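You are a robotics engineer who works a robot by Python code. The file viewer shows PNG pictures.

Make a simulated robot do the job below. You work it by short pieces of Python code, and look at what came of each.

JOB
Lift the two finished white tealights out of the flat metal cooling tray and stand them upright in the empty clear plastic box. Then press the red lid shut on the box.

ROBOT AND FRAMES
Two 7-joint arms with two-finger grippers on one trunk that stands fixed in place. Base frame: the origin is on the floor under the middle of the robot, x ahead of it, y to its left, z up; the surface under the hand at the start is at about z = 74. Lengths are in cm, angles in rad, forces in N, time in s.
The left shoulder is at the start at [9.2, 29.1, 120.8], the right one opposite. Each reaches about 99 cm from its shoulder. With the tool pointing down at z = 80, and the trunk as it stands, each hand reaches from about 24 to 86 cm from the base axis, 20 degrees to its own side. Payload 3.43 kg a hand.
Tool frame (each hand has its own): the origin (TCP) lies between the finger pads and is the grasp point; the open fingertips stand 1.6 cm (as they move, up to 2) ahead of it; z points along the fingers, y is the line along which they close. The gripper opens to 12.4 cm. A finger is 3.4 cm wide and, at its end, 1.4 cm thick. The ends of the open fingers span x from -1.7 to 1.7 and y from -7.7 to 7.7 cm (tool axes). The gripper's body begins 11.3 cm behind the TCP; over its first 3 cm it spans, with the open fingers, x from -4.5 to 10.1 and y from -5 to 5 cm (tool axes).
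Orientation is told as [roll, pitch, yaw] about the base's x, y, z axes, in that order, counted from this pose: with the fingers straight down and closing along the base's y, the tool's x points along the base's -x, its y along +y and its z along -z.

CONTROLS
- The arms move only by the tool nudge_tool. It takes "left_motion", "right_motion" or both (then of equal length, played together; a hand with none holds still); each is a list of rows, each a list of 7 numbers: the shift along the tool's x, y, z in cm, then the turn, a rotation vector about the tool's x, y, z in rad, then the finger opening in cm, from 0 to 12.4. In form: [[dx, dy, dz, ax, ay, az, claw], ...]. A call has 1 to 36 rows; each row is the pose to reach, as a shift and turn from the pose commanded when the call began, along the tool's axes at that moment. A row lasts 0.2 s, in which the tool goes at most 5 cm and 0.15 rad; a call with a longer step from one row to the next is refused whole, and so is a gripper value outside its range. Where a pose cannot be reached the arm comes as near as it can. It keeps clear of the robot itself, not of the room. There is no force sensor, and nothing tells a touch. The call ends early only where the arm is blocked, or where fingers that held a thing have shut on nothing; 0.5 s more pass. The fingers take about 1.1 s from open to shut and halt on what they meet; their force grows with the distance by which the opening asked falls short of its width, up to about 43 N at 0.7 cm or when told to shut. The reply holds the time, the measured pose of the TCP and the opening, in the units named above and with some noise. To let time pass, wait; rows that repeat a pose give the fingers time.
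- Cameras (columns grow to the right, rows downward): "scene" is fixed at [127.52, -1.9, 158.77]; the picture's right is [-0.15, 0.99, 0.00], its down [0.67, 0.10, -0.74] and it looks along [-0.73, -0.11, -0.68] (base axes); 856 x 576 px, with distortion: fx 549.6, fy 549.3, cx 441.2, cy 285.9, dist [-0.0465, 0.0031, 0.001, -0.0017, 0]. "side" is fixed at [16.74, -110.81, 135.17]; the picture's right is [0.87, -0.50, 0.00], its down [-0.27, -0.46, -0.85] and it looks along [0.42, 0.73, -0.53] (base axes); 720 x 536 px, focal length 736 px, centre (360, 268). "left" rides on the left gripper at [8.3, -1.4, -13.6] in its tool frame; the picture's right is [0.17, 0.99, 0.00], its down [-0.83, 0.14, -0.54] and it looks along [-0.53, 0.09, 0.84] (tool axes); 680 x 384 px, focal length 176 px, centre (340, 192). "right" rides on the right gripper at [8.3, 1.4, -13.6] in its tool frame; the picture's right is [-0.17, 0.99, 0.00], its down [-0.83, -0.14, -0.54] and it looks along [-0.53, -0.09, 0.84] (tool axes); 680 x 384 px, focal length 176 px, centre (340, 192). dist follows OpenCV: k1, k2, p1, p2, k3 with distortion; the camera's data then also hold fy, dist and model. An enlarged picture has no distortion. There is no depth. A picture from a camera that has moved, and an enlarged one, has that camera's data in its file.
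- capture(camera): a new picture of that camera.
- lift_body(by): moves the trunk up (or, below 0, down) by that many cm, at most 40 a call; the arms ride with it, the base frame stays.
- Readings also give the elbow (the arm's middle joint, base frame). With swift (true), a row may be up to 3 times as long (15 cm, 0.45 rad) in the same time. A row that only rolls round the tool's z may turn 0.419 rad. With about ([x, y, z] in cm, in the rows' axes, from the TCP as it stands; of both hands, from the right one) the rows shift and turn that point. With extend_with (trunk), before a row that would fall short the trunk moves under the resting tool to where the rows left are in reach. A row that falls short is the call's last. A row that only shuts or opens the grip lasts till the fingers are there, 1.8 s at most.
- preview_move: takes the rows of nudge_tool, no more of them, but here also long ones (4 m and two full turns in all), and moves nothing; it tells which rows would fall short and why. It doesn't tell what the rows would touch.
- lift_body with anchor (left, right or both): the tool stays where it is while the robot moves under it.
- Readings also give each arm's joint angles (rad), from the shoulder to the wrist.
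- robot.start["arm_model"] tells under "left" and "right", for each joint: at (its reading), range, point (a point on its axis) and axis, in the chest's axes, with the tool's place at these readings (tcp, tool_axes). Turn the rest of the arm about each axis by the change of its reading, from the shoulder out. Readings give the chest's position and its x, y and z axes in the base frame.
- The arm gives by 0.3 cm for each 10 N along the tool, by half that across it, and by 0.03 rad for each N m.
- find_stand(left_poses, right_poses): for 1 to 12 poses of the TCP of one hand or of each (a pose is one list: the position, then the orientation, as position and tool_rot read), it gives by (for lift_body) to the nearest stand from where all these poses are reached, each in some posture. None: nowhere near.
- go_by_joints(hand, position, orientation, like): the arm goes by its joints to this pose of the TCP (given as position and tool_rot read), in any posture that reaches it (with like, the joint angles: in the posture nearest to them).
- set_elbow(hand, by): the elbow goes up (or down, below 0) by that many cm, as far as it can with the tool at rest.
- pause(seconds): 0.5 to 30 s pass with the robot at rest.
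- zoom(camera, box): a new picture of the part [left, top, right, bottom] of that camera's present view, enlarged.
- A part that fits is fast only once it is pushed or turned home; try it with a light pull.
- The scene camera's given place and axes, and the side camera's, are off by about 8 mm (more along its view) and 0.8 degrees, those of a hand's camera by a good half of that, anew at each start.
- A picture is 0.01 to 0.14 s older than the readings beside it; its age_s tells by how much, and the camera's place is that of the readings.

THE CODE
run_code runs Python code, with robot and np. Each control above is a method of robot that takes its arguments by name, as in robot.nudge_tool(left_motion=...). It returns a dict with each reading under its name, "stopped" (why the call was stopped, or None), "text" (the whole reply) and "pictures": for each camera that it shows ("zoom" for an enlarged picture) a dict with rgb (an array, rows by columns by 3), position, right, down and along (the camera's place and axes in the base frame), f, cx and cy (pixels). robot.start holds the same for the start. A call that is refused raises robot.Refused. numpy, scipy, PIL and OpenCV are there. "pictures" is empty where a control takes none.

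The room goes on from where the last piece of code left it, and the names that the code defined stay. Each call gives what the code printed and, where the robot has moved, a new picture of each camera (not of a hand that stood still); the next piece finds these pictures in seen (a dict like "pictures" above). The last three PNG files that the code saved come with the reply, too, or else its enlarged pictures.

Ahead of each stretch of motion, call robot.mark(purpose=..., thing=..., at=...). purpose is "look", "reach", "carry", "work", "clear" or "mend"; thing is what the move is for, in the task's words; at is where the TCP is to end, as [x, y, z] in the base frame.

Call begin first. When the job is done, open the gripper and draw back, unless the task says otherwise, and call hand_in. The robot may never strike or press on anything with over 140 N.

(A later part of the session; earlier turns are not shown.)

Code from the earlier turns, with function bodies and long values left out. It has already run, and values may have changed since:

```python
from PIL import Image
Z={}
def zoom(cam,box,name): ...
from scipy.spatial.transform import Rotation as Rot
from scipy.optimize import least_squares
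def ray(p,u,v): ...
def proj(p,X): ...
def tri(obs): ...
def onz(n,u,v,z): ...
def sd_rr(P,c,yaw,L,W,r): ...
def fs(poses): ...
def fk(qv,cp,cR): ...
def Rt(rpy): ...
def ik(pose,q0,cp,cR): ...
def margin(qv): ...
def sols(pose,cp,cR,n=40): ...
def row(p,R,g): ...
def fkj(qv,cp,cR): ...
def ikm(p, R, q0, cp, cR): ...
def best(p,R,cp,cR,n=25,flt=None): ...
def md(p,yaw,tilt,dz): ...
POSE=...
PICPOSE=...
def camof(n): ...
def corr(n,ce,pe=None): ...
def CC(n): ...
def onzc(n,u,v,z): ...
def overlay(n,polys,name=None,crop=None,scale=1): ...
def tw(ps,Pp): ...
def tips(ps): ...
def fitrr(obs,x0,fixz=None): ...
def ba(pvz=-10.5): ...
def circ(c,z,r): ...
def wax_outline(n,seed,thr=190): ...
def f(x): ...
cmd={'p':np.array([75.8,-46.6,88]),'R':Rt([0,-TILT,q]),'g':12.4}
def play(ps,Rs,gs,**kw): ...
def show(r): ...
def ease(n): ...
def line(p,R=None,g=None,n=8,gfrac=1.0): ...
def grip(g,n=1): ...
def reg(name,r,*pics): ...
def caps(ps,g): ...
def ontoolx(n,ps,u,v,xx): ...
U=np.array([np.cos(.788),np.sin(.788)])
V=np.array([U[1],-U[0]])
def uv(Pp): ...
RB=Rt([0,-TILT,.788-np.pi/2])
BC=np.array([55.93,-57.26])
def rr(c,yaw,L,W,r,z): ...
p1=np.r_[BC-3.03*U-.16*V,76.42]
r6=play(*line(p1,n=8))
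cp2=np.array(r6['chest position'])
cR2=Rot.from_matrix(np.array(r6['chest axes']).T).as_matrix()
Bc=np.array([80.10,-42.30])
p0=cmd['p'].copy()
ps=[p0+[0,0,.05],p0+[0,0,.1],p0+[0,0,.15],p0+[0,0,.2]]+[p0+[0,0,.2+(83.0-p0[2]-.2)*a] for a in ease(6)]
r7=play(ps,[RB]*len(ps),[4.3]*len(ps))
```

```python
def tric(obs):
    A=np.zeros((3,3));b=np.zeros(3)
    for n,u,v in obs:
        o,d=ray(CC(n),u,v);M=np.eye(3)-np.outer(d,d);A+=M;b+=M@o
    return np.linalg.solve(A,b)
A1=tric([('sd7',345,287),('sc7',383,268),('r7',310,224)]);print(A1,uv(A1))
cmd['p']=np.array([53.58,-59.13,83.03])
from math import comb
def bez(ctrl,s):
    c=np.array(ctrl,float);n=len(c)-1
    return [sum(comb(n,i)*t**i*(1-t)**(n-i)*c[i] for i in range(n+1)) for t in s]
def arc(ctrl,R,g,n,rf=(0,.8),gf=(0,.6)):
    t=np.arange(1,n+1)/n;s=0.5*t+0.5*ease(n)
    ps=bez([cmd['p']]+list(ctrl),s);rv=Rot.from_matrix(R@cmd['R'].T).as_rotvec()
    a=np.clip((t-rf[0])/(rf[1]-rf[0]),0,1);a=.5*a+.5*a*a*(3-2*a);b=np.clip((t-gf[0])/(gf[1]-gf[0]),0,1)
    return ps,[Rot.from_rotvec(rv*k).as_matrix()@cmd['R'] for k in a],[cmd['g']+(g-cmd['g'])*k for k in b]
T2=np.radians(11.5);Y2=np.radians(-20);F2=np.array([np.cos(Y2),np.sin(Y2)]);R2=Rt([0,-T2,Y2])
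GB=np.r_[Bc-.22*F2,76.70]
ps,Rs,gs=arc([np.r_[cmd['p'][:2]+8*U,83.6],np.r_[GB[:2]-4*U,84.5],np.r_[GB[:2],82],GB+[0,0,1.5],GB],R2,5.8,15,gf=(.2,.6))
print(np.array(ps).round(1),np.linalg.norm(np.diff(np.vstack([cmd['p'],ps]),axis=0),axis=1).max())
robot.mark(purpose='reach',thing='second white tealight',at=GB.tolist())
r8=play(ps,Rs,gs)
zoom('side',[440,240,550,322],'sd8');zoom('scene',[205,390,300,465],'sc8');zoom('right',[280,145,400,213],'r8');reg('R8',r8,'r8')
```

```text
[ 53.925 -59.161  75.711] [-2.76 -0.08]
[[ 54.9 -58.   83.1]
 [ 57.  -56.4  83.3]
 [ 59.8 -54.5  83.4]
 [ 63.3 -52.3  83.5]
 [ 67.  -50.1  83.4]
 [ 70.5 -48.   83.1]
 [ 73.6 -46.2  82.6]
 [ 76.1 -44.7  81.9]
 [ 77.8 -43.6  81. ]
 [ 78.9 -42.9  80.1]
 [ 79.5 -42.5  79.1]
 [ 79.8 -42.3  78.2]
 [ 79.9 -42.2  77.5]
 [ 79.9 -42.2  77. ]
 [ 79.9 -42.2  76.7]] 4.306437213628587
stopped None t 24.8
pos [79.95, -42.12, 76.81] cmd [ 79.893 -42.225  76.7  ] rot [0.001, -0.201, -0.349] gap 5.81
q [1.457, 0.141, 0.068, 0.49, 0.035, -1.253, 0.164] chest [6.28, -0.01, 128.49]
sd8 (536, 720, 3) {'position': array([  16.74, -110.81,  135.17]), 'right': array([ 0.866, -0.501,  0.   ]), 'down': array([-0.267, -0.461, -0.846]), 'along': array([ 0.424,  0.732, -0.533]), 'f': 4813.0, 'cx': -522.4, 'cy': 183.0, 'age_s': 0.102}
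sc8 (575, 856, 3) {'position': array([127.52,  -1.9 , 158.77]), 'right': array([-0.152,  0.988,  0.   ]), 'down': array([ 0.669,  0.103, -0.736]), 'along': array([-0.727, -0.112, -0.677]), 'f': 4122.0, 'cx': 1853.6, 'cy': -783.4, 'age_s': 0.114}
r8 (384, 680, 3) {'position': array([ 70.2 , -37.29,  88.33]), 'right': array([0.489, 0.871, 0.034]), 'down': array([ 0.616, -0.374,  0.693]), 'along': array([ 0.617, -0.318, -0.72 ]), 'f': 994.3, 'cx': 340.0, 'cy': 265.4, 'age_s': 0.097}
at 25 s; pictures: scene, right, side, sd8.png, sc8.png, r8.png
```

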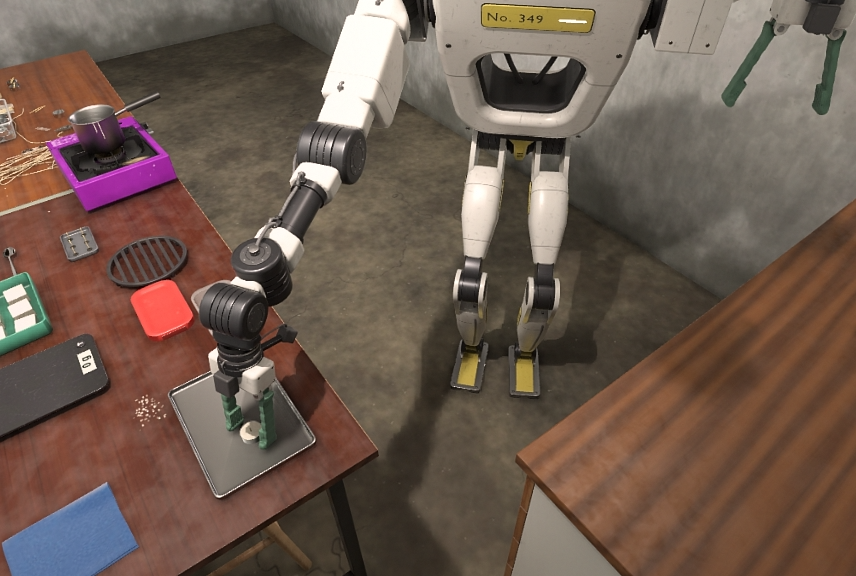

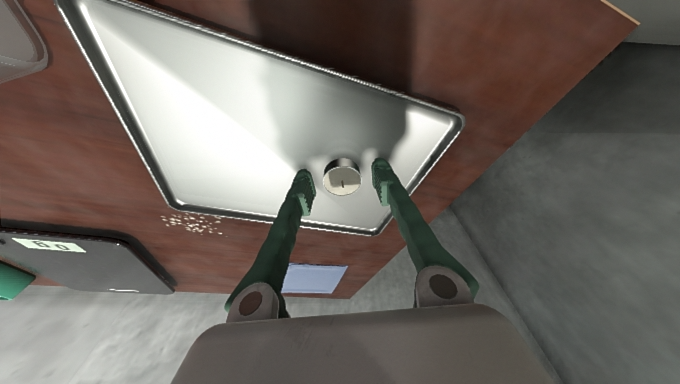

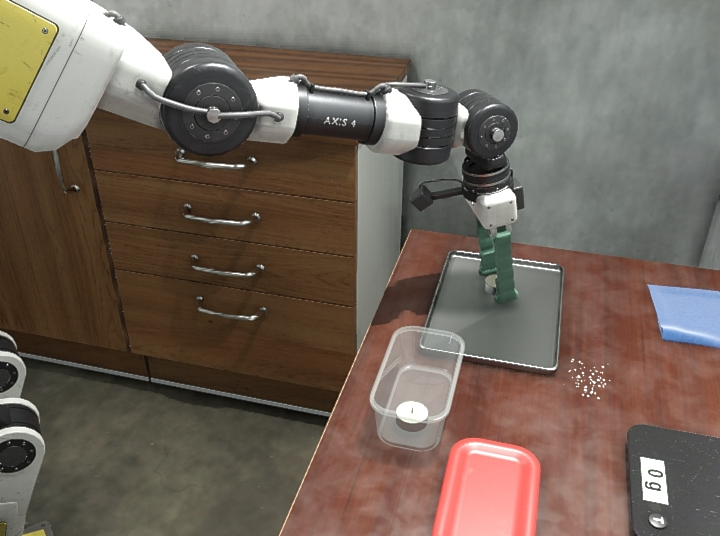

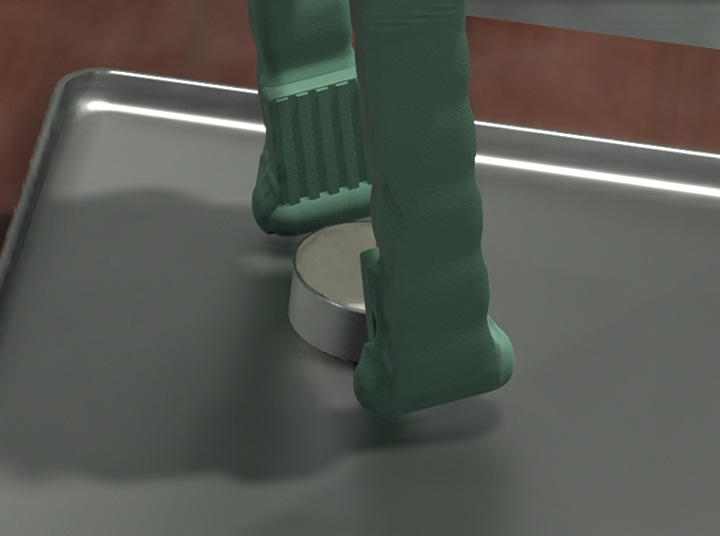

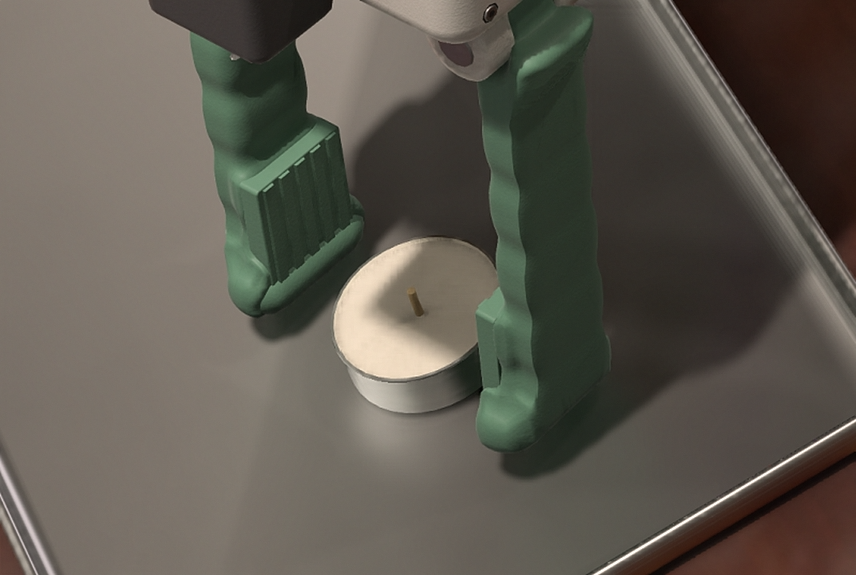

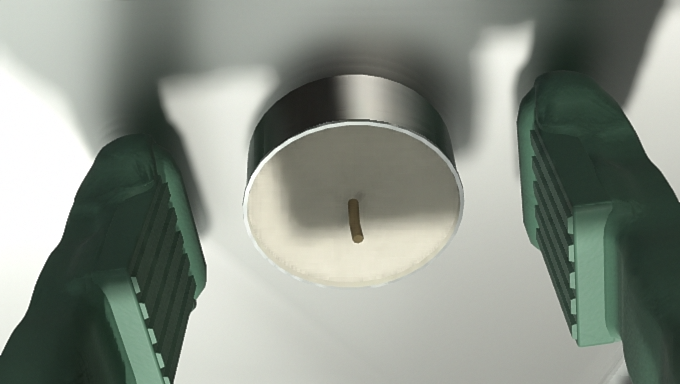

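```python
g0=cmd['p']+[0,-.03,-.1]
r9=play([g0]*3,[R2]*3,[4.6,3.35,3.35])
zoom('right',[280,145,400,213],'r9');reg('R9',r9,'r9')
if 3.55<r9['right_finger_gap']<3.95:
    RB2=Rt([0,-T2,.788-np.pi/2]);p2=np.r_[BC+3.15*U-.22*V,76.62]
    robot.mark(purpose='carry',thing='second white tealight',at=p2.tolist())
    ps,Rs,gs=arc([g0+[0,0,2],g0+[0,0,7],np.r_[g0[:2]-8*U,84.5],np.r_[p2[:2]+2*U,84.6],np.r_[p2[:2],83.8],np.r_[p2[:2],82.6]],RB2,3.35,14,rf=(.15,.9))
    print(np.array([np.r_[uv(p),p[2]] for p in ps]).round(1),np.linalg.norm(np.diff(np.vstack([cmd['p'],ps]),axis=0),axis=1).max())
    r10=play(ps,Rs,gs)
    zoom('side',[340,300,490,460],'sd10');zoom('scene',[160,255,290,360],'sc10');zoom('right',[200,90,440,226],'r10');reg('R10',r10,'r10')
    print(uv(POSE['R10'][0]))
```

```text
stopped None t 26.0
pos [79.82, -42.24, 76.66] cmd [ 79.893 -42.255  76.6  ] rot [0.001, -0.201, -0.349] gap 3.75
q [1.45, 0.141, 0.068, 0.501, 0.035, -1.257, 0.162] chest [6.28, -0.01, 128.49]
r9 (384, 680, 3) {'position': array([ 70.1 , -37.14,  88.13]), 'right': array([0.488, 0.872, 0.035]), 'down': array([ 0.617, -0.373,  0.693]), 'along': array([ 0.618, -0.317, -0.72 ]), 'f': 994.3, 'cx': 340.0, 'cy': 265.4, 'age_s': 0.118}
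[[27.5  6.4 77.2]
 [27.4  6.4 78.1]
 [26.9  6.4 79.3]
 [25.8  6.2 80.6]
 [23.8  5.8 81.8]
 [20.8  5.1 82.8]
 [17.1  4.1 83.5]
 [13.2  3.  83.9]
 [ 9.5  1.8 84. ]
 [ 6.6  0.8 83.9]
 [ 4.6  0.2 83.6]
 [ 3.6 -0.1 83.2]
 [ 3.2 -0.2 82.9]
 [ 3.2 -0.2 82.6]] 4.14850206771234
stopped stopped in row 8 (right hand): the held thing left the tool; the commanded pose is now the measured one t 28.1
pos [68.09, -49.64, 83.66] cmd [ 57.996 -54.872  82.6  ] rot [-0.003, -0.205, -0.588] gap 3.37
q [1.073, 0.22, 0.159, 1.346, 0.145, -1.754, 0.204] chest [6.36, -0.01, 128.49]
time_s: 28.1
left_position: [40.72, 37.28, 123.66]
left_tool_rot: [-0.002, 0.002, 0.0]
left_finger_gap: 12.4
left_joint angles: [0.389, 2.466, 0.522, 2.162, -1.159, 0.866, 2.66]
left_elbow: [14.24, 51.83, 158.21]
right_position: [68.09, -49.64, 83.66]
right_tool_rot: [-0.003, -0.205, -0.588]
right_finger_gap: 3.37
right_joint angles: [1.073, 0.22, 0.159, 1.346, 0.145, -1.754, 0.204]
right_elbow: [30.99, -38.05, 97.57]
right joints allow a turn about the tool's z of: [3.84, -4.363]
trunk travel left (down, up): [-43.2, 15.9]
chest position: [6.36, -0.01, 128.49]
chest axes: [[0.8756, -0.0002, -0.4831], [0.0001, 1.0, -0.0002], [0.4831, 0.0001, 0.8756]]
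stopped in row 8 (right hand): the held thing left the tool; the commanded pose is now the measured one
sd10 (536, 720, 3) {'position': array([  16.74, -110.81,  135.17]), 'right': array([ 0.866, -0.501,  0.   ]), 'down': array([-0.267, -0.461, -0.846]), 'along': array([ 0.424,  0.732, -0.533]), 'f': 2466.7, 'cx': 175.8, 'cy': -107.2, 'age_s': 0.126}
sc10 (575, 856, 3) {'position': array([127.52,  -1.9 , 158.77]), 'right': array([-0.152,  0.988,  0.   ]), 'down': array([ 0.669,  0.103, -0.736]), 'along': array([-0.727, -0.112, -0.677]), 'f': 2976.6, 'cx': 1607.5, 'cy': 169.9, 'age_s': 0.105}
r10 (384, 680, 3) {'position': array([ 59.7 , -42.33,  95.29]), 'right': array([0.681, 0.731, 0.032]), 'down': array([ 0.509, -0.506,  0.696]), 'along': array([ 0.525, -0.458, -0.717]), 'f': 497.1, 'cx': 396.5, 'cy': 288.0, 'age_s': 0.121}
[13.98  3.25]
at 28 s; pictures: scene, right, side, sd10.png, sc10.png, r10.png
```

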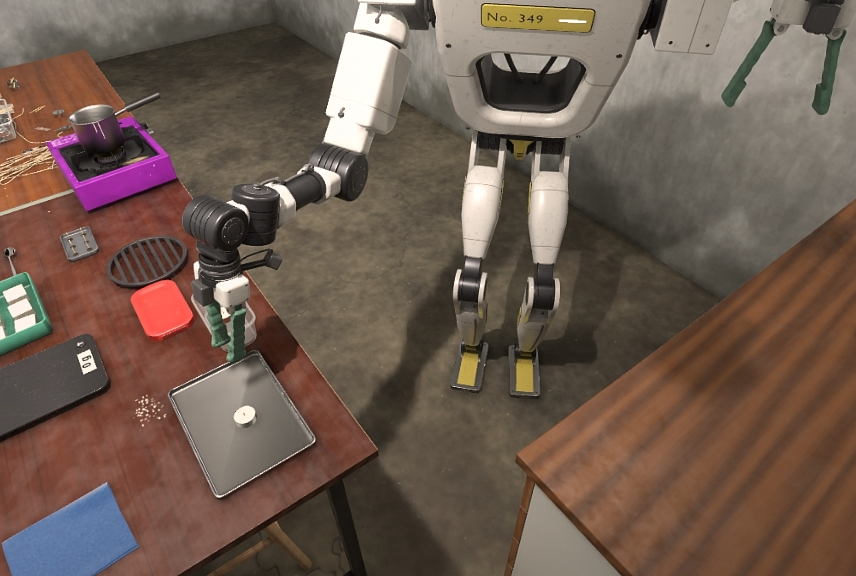

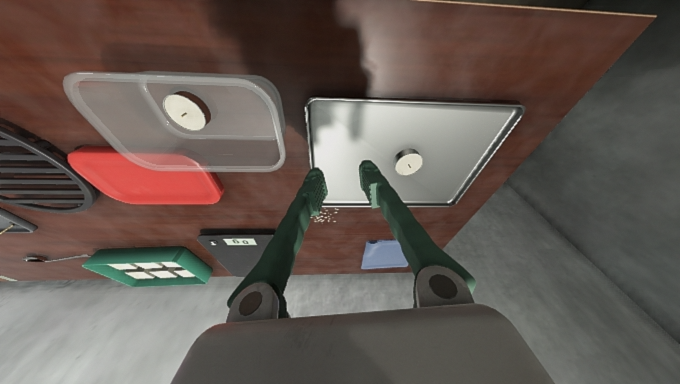

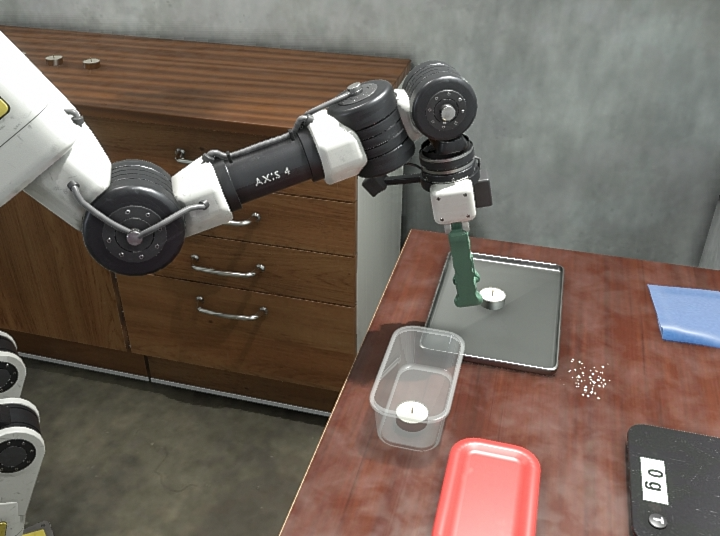

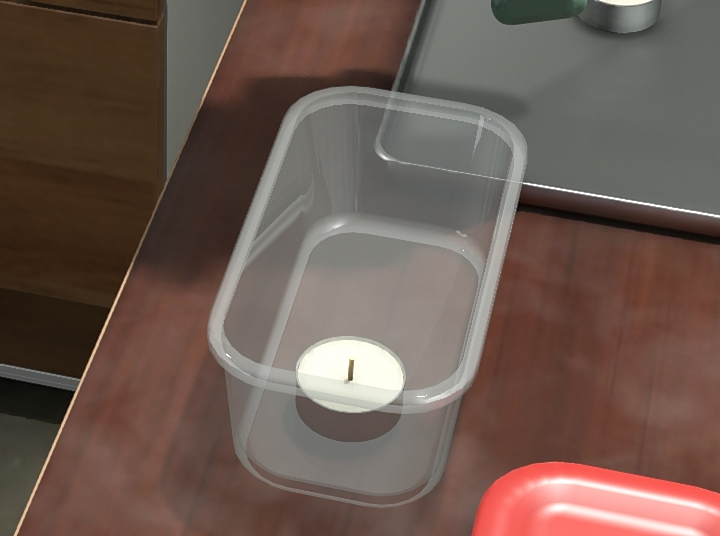

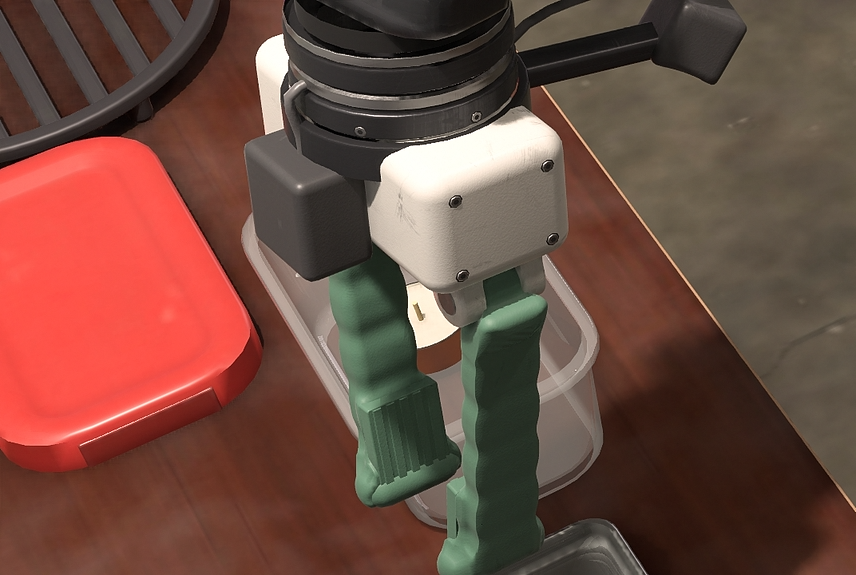

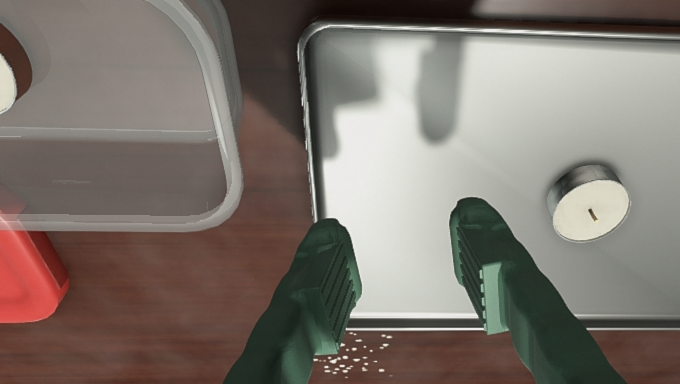

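```python
zoom('side',[462,272,522,322],'sd11');zoom('scene',[215,390,275,440],'sc11');zoom('right',[352,130,465,194],'r11');PICPOSE['r11']='R10'
Image.fromarray(np.vstack([np.hstack([Z['r3']['rgb'],Z['r9']['rgb']]),np.hstack([Z['r4']['rgb'],Z['r11']['rgb']])])).save('cmp.png')
Image.fromarray(Z['sd11']['rgb']).save('sd11.png');Image.fromarray(Z['sc11']['rgb']).save('sc11.png')
```

```text
sd11 (536, 720, 3) {'position': array([  16.74, -110.81,  135.17]), 'right': array([ 0.866, -0.501,  0.   ]), 'down': array([-0.267, -0.461, -0.846]), 'along': array([ 0.424,  0.732, -0.533]), 'f': 7893.4, 'cx': -1055.0, 'cy': -42.9, 'age_s': 0.126}
sc11 (575, 856, 3) {'position': array([127.52,  -1.9 , 158.77]), 'right': array([-0.152,  0.988,  0.   ]), 'down': array([ 0.669,  0.103, -0.736]), 'along': array([-0.727, -0.112, -0.677]), 'f': 6193.4, 'cx': 2653.7, 'cy': -1178.0, 'age_s': 0.105}
r11 (384, 680, 3) {'position': array([ 59.7 , -42.33,  95.29]), 'right': array([0.681, 0.731, 0.032]), 'down': array([ 0.509, -0.506,  0.696]), 'along': array([ 0.525, -0.458, -0.717]), 'f': 1056.4, 'cx': -71.0, 'cy': 372.0, 'age_s': 0.121}
at 28 s; pictures: cmp.png, sd11.png, sc11.png
```

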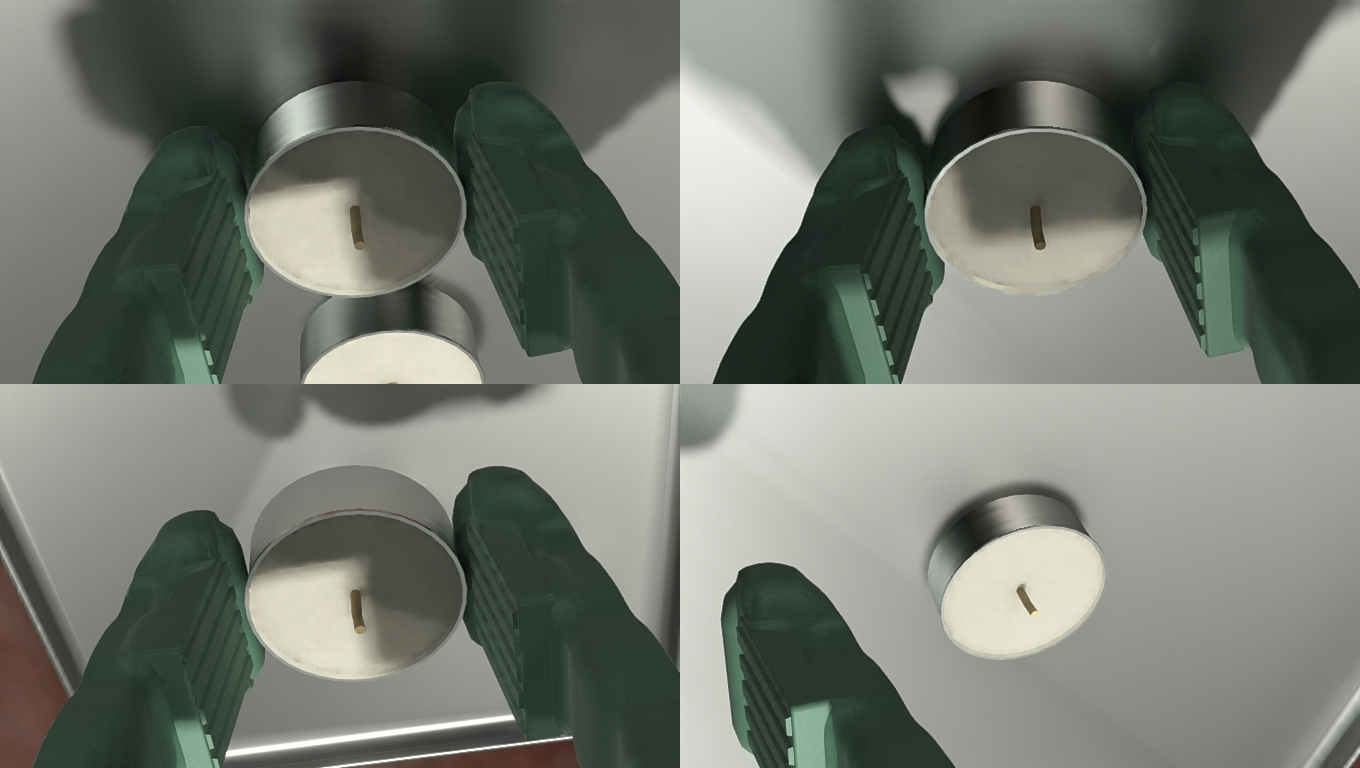

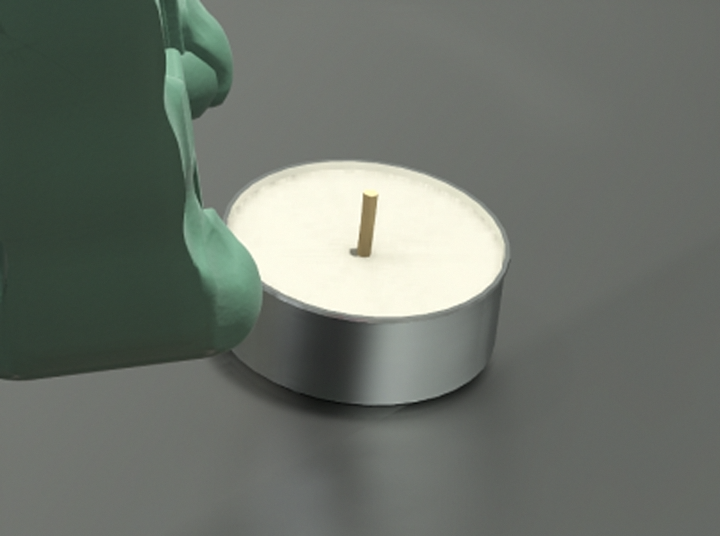

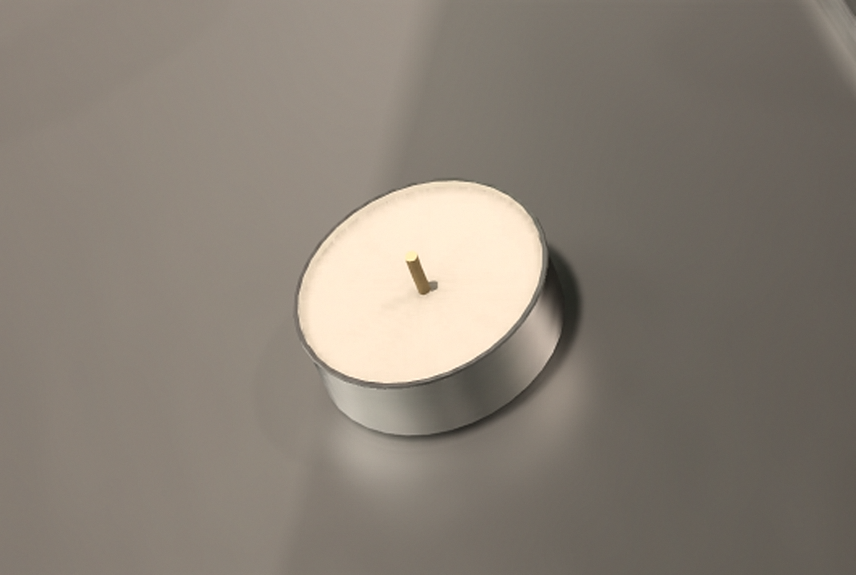

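```python
o={'sd11':[(260,180),(345,160),(440,176),(495,215),(511,258),(470,306),(385,321),(300,304)],'sc11':[(295,312),(335,228),(450,178),(520,200),(549,256),(505,340),(390,388),(320,363)],'r11':[(261,238),(288,178),(370,142),(412,155),(426,190),(392,247),(322,276),(277,265)]}
def f(x): return np.concatenate([[np.linalg.norm(onzc(n,u,v,x[2])[:2]-x[:2])-x[3] for u,v in pts] for n,pts in o.items()])
s=least_squares(f,[77,-45,76,1.9]);print(s.x,np.sqrt(np.mean(s.fun**2)),tric([('sd11',365,256),('sc11',424,293),('r11',341,205)]))
Bc=s.x[:2]
cmd.update(p=np.array(r10['right_position']),R=Rt(r10['right_tool_rot']),g=3.35)
for yaw,tilt in ((-20,5),(-20,7),(-25,8),(-33,9)):
    t_=np.radians(tilt);f_=np.array([np.cos(np.radians(yaw)),np.sin(np.radians(yaw))]);R_=Rt([0,-t_,np.radians(yaw)]);g=np.r_[Bc-1.28*np.sin(t_)*f_,76.55];Rb_=Rt([0,-t_,.788-np.pi/2])
    qq,m,e=ikm(g,R_,np.array([1.5,.15,.2,.5,0,-1.3,.2]),cp2,cR2)
    print(yaw,tilt,qq.round(2),round(e,4),robot.preview_move(right_motion=[row(g+[0,0,5],R_,5),row(g,R_,5),row(g+[0,0,5],R_,5),row(np.r_[p2[:2],83.5],Rb_,5),row(p2,Rb_,5)])['text'][:140])
```

```text
[ 77.237 -44.666  76.      1.904] 0.053937857241393154 [ 77.251 -44.661  75.699]
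-20 5 [ 1.49  0.18  0.11  0.42  0.   -1.33  0.14] 0.0 every row is in reach
-20 7 [ 1.42  0.18  0.11  0.56  0.   -1.37  0.14] 0.0 every row is in reach
-25 8 [ 1.4   0.17  0.1   0.6   0.   -1.37  0.24] 0.0 every row is in reach
-33 9 [ 1.38  0.19  0.05  0.63 -0.1  -1.37  0.5 ] 0.0 every row is in reach
at 28 s; pictures: scene, side
```

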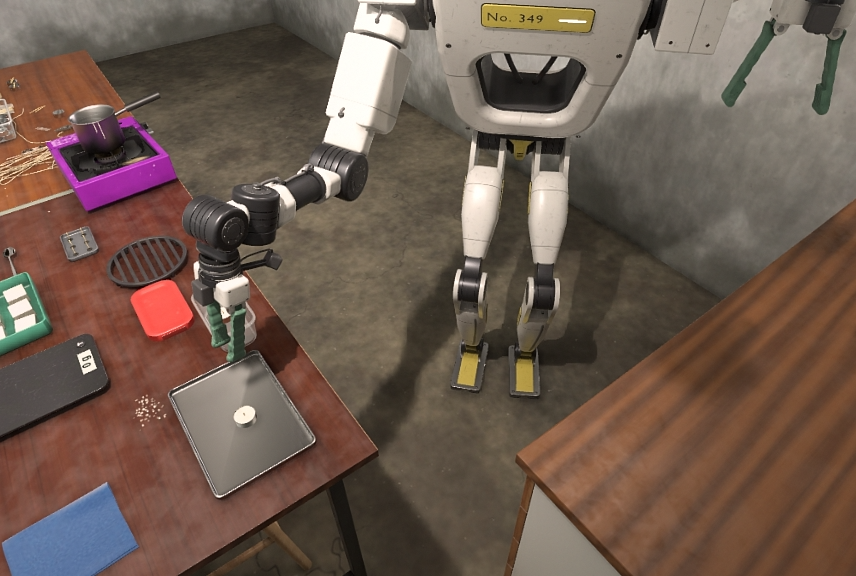

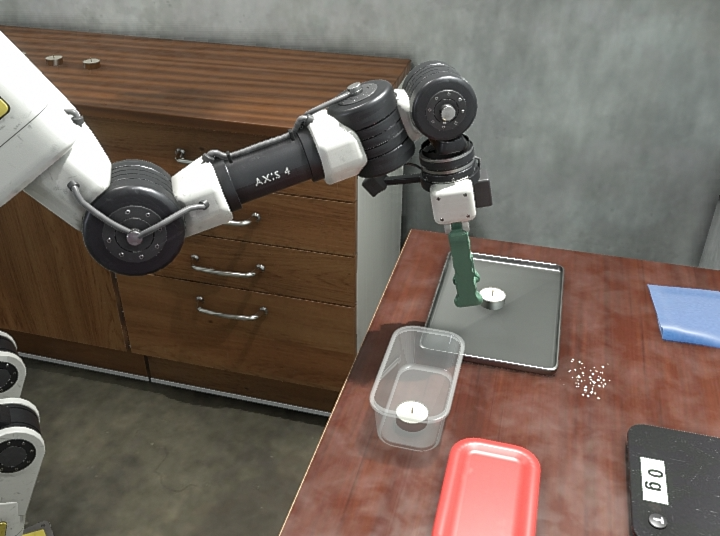

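```python
T2=np.radians(7);Y2=np.radians(-25);F2=np.array([np.cos(Y2),np.sin(Y2)]);R2=Rt([0,-T2,Y2])
GB=np.r_[Bc-.16*F2+[-.03,-.05],76.48]
robot.mark(purpose='mend',thing='second white tealight',at=GB.tolist())
ps,Rs,gs=arc([cmd['p']+[3,1.6,0],np.r_[GB[:2],83],GB+[0,0,2.5],GB],R2,5.6,11,gf=(0,.5))
r11=play(ps,Rs,gs)
zoom('side',[440,250,550,332],'sd12');zoom('scene',[200,378,295,453],'sc12');zoom('right',[280,145,400,213],'r12');reg('R11',r11,'r12')
```

```text
stopped None t 30.7
pos [77.07, -44.49, 76.57] cmd [ 77.062 -44.648  76.48 ] rot [0.002, -0.125, -0.436] gap 5.43
q [1.414, 0.166, 0.108, 0.576, 0.063, -1.375, 0.178] chest [6.31, -0.03, 128.49]
sd12 (536, 720, 3) {'position': array([  16.74, -110.81,  135.17]), 'right': array([ 0.866, -0.501,  0.   ]), 'down': array([-0.267, -0.461, -0.846]), 'along': array([ 0.424,  0.732, -0.533]), 'f': 4813.0, 'cx': -522.4, 'cy': 117.7, 'age_s': 0.105}
sc12 (575, 856, 3) {'position': array([127.52,  -1.9 , 158.77]), 'right': array([-0.152,  0.988,  0.   ]), 'down': array([ 0.669,  0.103, -0.736]), 'along': array([-0.727, -0.112, -0.677]), 'f': 4131.2, 'cx': 1894.8, 'cy': -694.9, 'age_s': 0.117}
r12 (384, 680, 3) {'position': array([ 68.68, -39.06,  88.95]), 'right': array([0.566, 0.824, 0.022]), 'down': array([ 0.627, -0.447,  0.637]), 'along': array([ 0.535, -0.347, -0.77 ]), 'f': 994.3, 'cx': 340.0, 'cy': 265.4, 'age_s': 0.1}
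at 31 s; pictures: scene, right, side, sd12.png, sc12.png, r12.png
```

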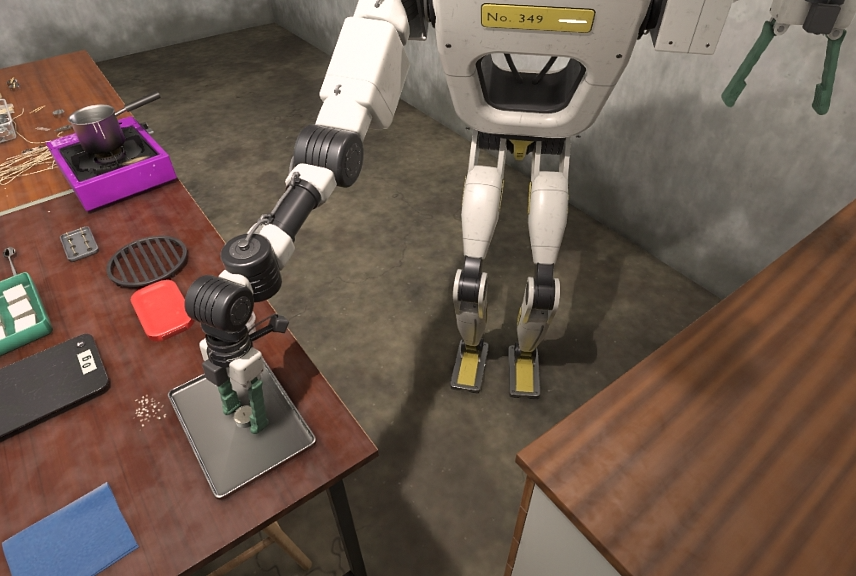

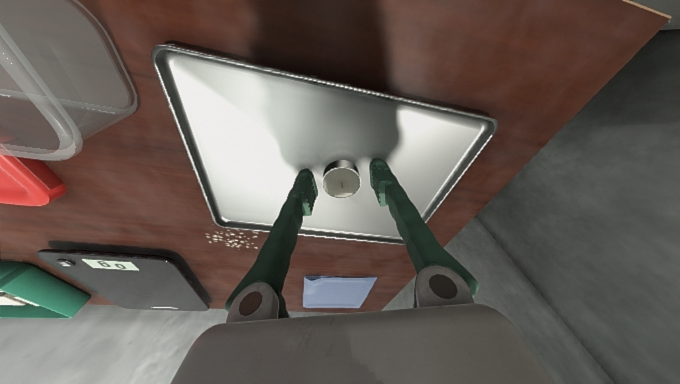

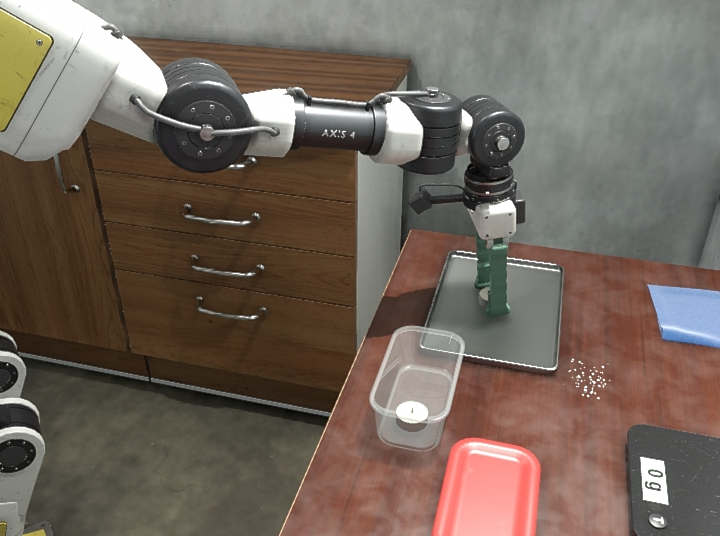

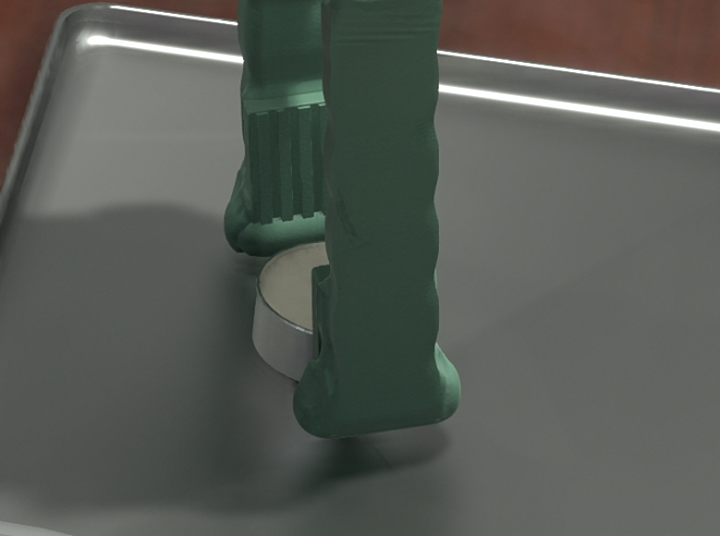

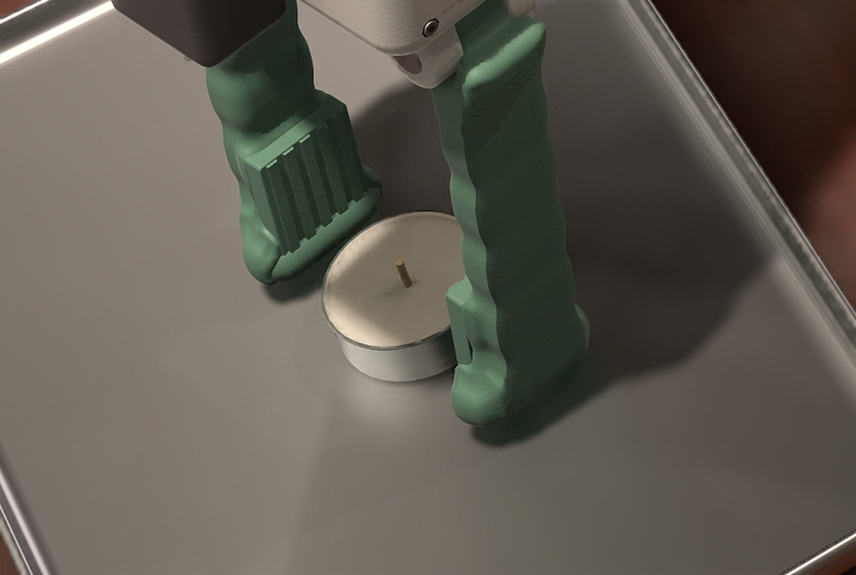

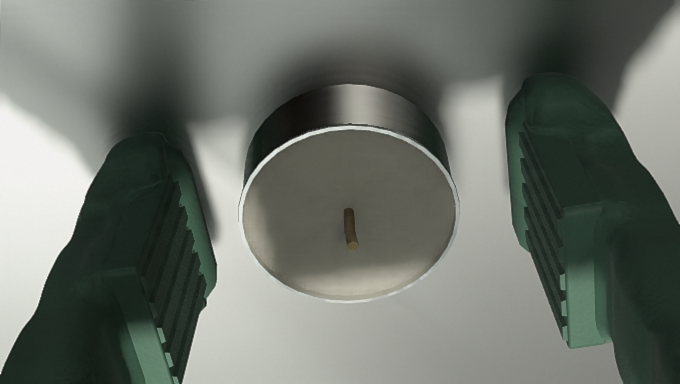

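```python
r12=grip(3.1)
zoom('right',[280,145,400,213],'r13');reg('R12',r12,'r13');zoom('scene',[200,378,295,453],'sc13')
```

```text
stopped None t 32.1
pos [77.07, -44.49, 76.55] cmd [ 77.062 -44.648  76.48 ] rot [0.002, -0.125, -0.436] gap 3.77
q [1.414, 0.166, 0.108, 0.574, 0.063, -1.374, 0.178] chest [6.31, -0.03, 128.49]
r13 (384, 680, 3) {'position': array([ 68.68, -39.06,  88.94]), 'right': array([0.566, 0.824, 0.022]), 'down': array([ 0.627, -0.447,  0.637]), 'along': array([ 0.535, -0.347, -0.77 ]), 'f': 994.3, 'cx': 340.0, 'cy': 265.4, 'age_s': 0.104}
sc13 (575, 856, 3) {'position': array([127.52,  -1.9 , 158.77]), 'right': array([-0.152,  0.988,  0.   ]), 'down': array([ 0.669,  0.103, -0.736]), 'along': array([-0.727, -0.112, -0.677]), 'f': 4131.2, 'cx': 1894.8, 'cy': -694.9, 'age_s': 0.121}
at 32 s; pictures: scene, right, side, r13.png, sc13.png
```

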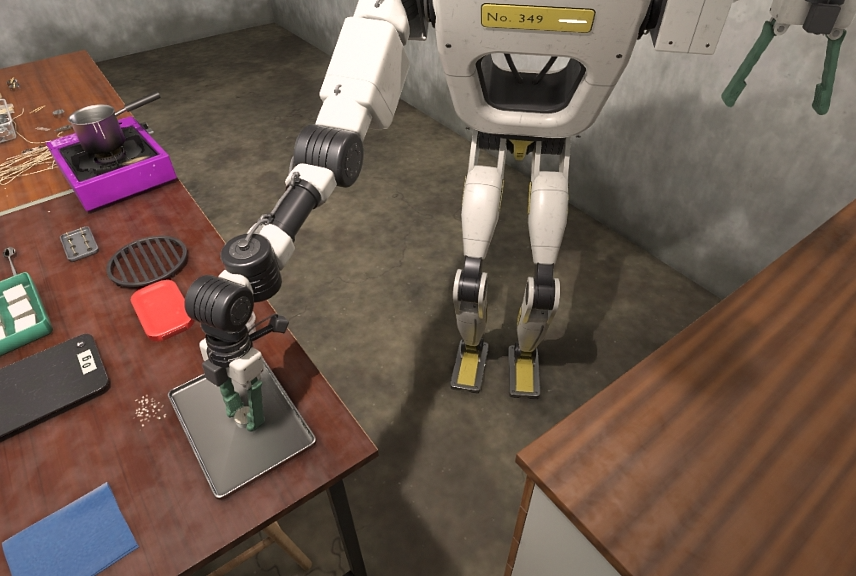

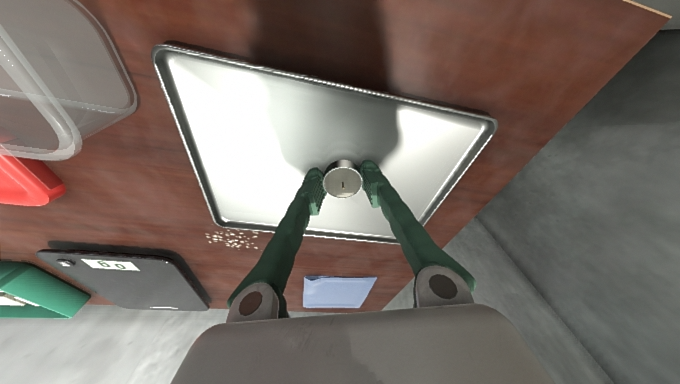

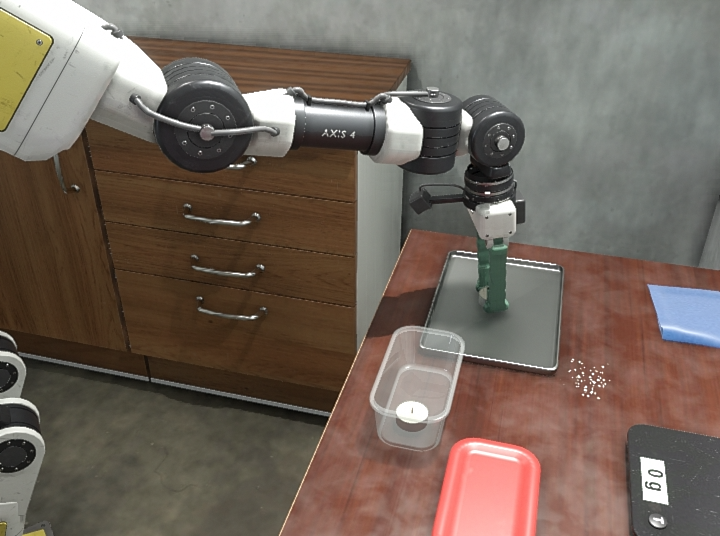

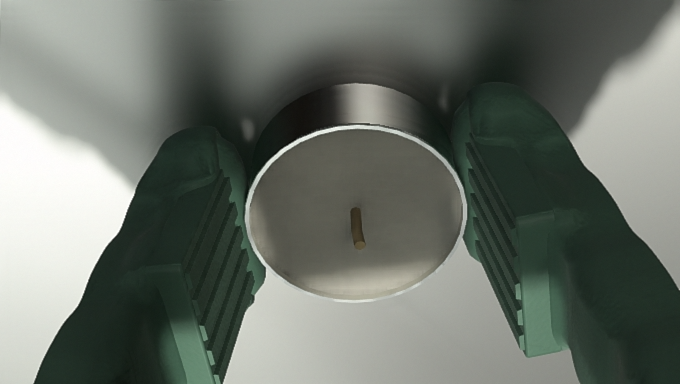

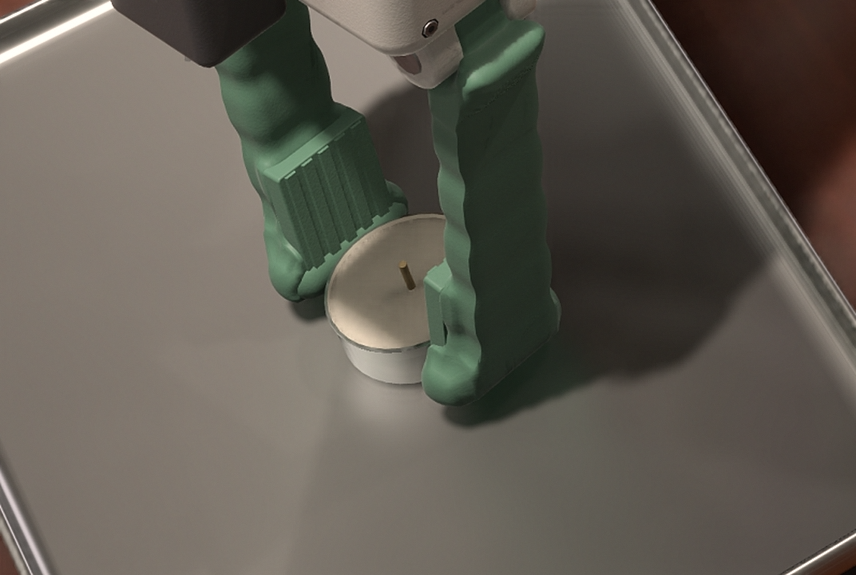

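```python
RB2=Rt([0,-T2,.788-np.pi/2]);p2=np.r_[BC+3.15*U-.16*V,76.45]
robot.mark(purpose='carry',thing='second white tealight',at=p2.tolist())
r13=play(*line(cmd['p']+np.r_[-.6*U,3.0],n=5))
zoom('right',[280,145,400,213],'r14');reg('R13',r13,'r14')
Image.fromarray(np.hstack([Z['r13']['rgb'],Z['r14']['rgb']])).save('cmp.png')
```

```text
stopped None t 33.4
pos [76.62, -45.09, 79.54] cmd [ 76.639 -45.074  79.48 ] rot [0.004, -0.125, -0.436] gap 3.77
q [1.375, 0.171, 0.115, 0.73, 0.066, -1.491, 0.168] chest [6.26, 0.02, 128.5]
r14 (384, 680, 3) {'position': array([ 68.17, -39.52,  91.9 ]), 'right': array([0.565, 0.825, 0.022]), 'down': array([ 0.628, -0.447,  0.637]), 'along': array([ 0.536, -0.346, -0.77 ]), 'f': 994.3, 'cx': 340.0, 'cy': 265.4, 'age_s': 0.108}
at 33 s; pictures: scene, right, side, r14.png, cmp.png
```

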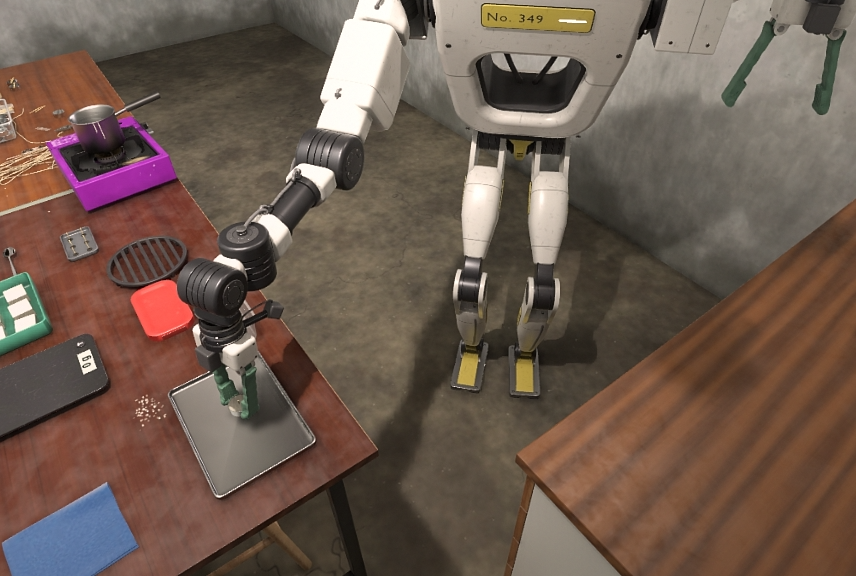

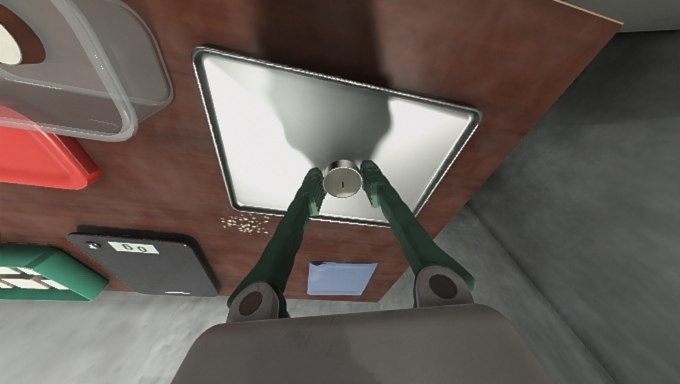

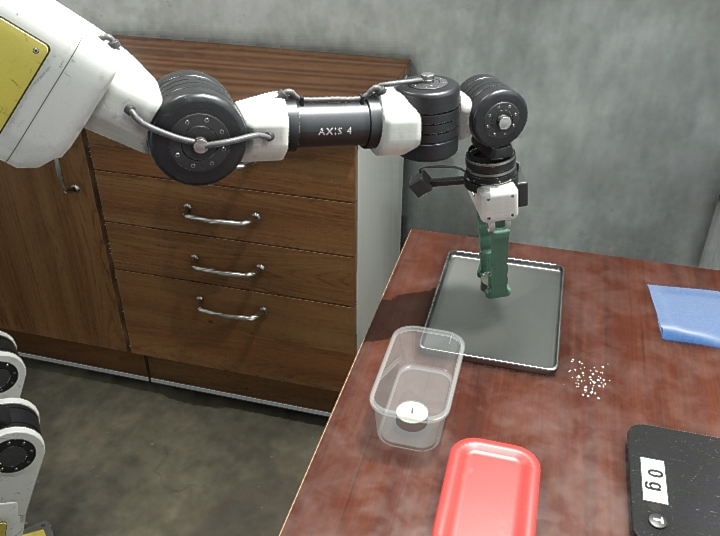

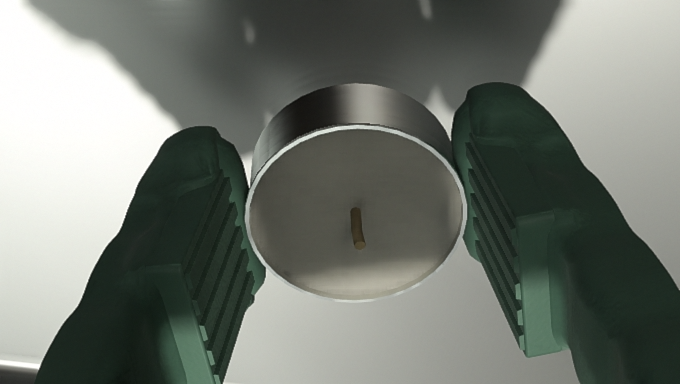

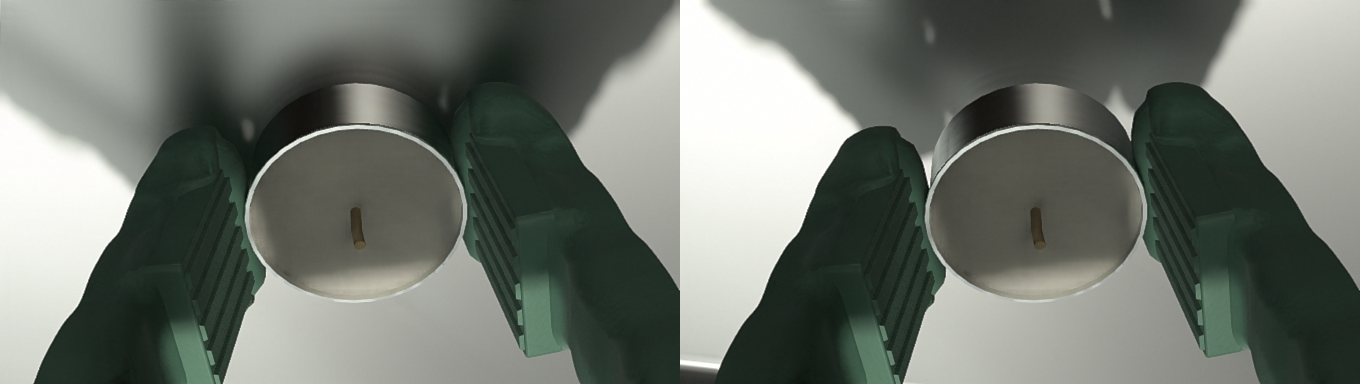

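```python
g0=cmd['p'].copy()
ps,Rs,gs=arc([g0+np.r_[-1.5*U,1.5],np.r_[g0[:2]-9*U,83.8],np.r_[p2[:2]+5*U,84.0],np.r_[p2[:2],83.3],np.r_[p2[:2],82.3]],RB2,3.1,15,rf=(0,.85))
print(np.array([np.r_[uv(p),p[2]] for p in ps]).round(1))
r14=play(ps,Rs,gs)
zoom('side',[340,300,490,460],'sd15');zoom('scene',[160,255,290,360],'sc15');zoom('right',[200,90,440,226],'r15');reg('R14',r14,'r15')
print(uv(POSE['R14'][0]))
```

```text
[[22.9  6.1 79.8]
 [22.1  6.  80.2]
 [21.   5.9 80.8]
 [19.4  5.6 81.4]
 [17.4  5.1 82. ]
 [15.2  4.4 82.6]
 [12.9  3.4 83. ]
 [10.6  2.5 83.3]
 [ 8.5  1.6 83.4]
 [ 6.7  0.8 83.3]
 [ 5.2  0.3 83.2]
 [ 4.2  0.  83. ]
 [ 3.5 -0.1 82.7]
 [ 3.2 -0.2 82.5]
 [ 3.2 -0.2 82.3]]
stopped None t 36.8
pos [57.92, -54.84, 82.32] cmd [ 58.038 -54.914  82.3  ] rot [-0.004, -0.121, -0.781] gap 3.77
q [0.895, 0.264, 0.3, 1.552, 0.208, -1.902, 0.216] chest [6.26, 0.02, 128.5]
sd15 (536, 720, 3) {'position': array([  16.74, -110.81,  135.17]), 'right': array([ 0.866, -0.501,  0.   ]), 'down': array([-0.267, -0.461, -0.846]), 'along': array([ 0.424,  0.732, -0.533]), 'f': 2466.7, 'cx': 175.8, 'cy': -107.2, 'age_s': 0.124}
sc15 (575, 856, 3) {'position': array([127.52,  -1.9 , 158.77]), 'right': array([-0.152,  0.988,  0.   ]), 'down': array([ 0.669,  0.103, -0.736]), 'along': array([-0.727, -0.112, -0.677]), 'f': 2976.6, 'cx': 1607.5, 'cy': 169.9, 'age_s': 0.103}
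r15 (384, 680, 3) {'position': array([ 52.08, -46.78,  94.72]), 'right': array([0.811, 0.584, 0.016]), 'down': array([ 0.443, -0.632,  0.636]), 'along': array([ 0.382, -0.509, -0.771]), 'f': 497.1, 'cx': 396.5, 'cy': 288.0, 'age_s': 0.119}
[ 3.12 -0.3 ]
at 37 s; pictures: scene, right, side, sd15.png, sc15.png, r15.png
```

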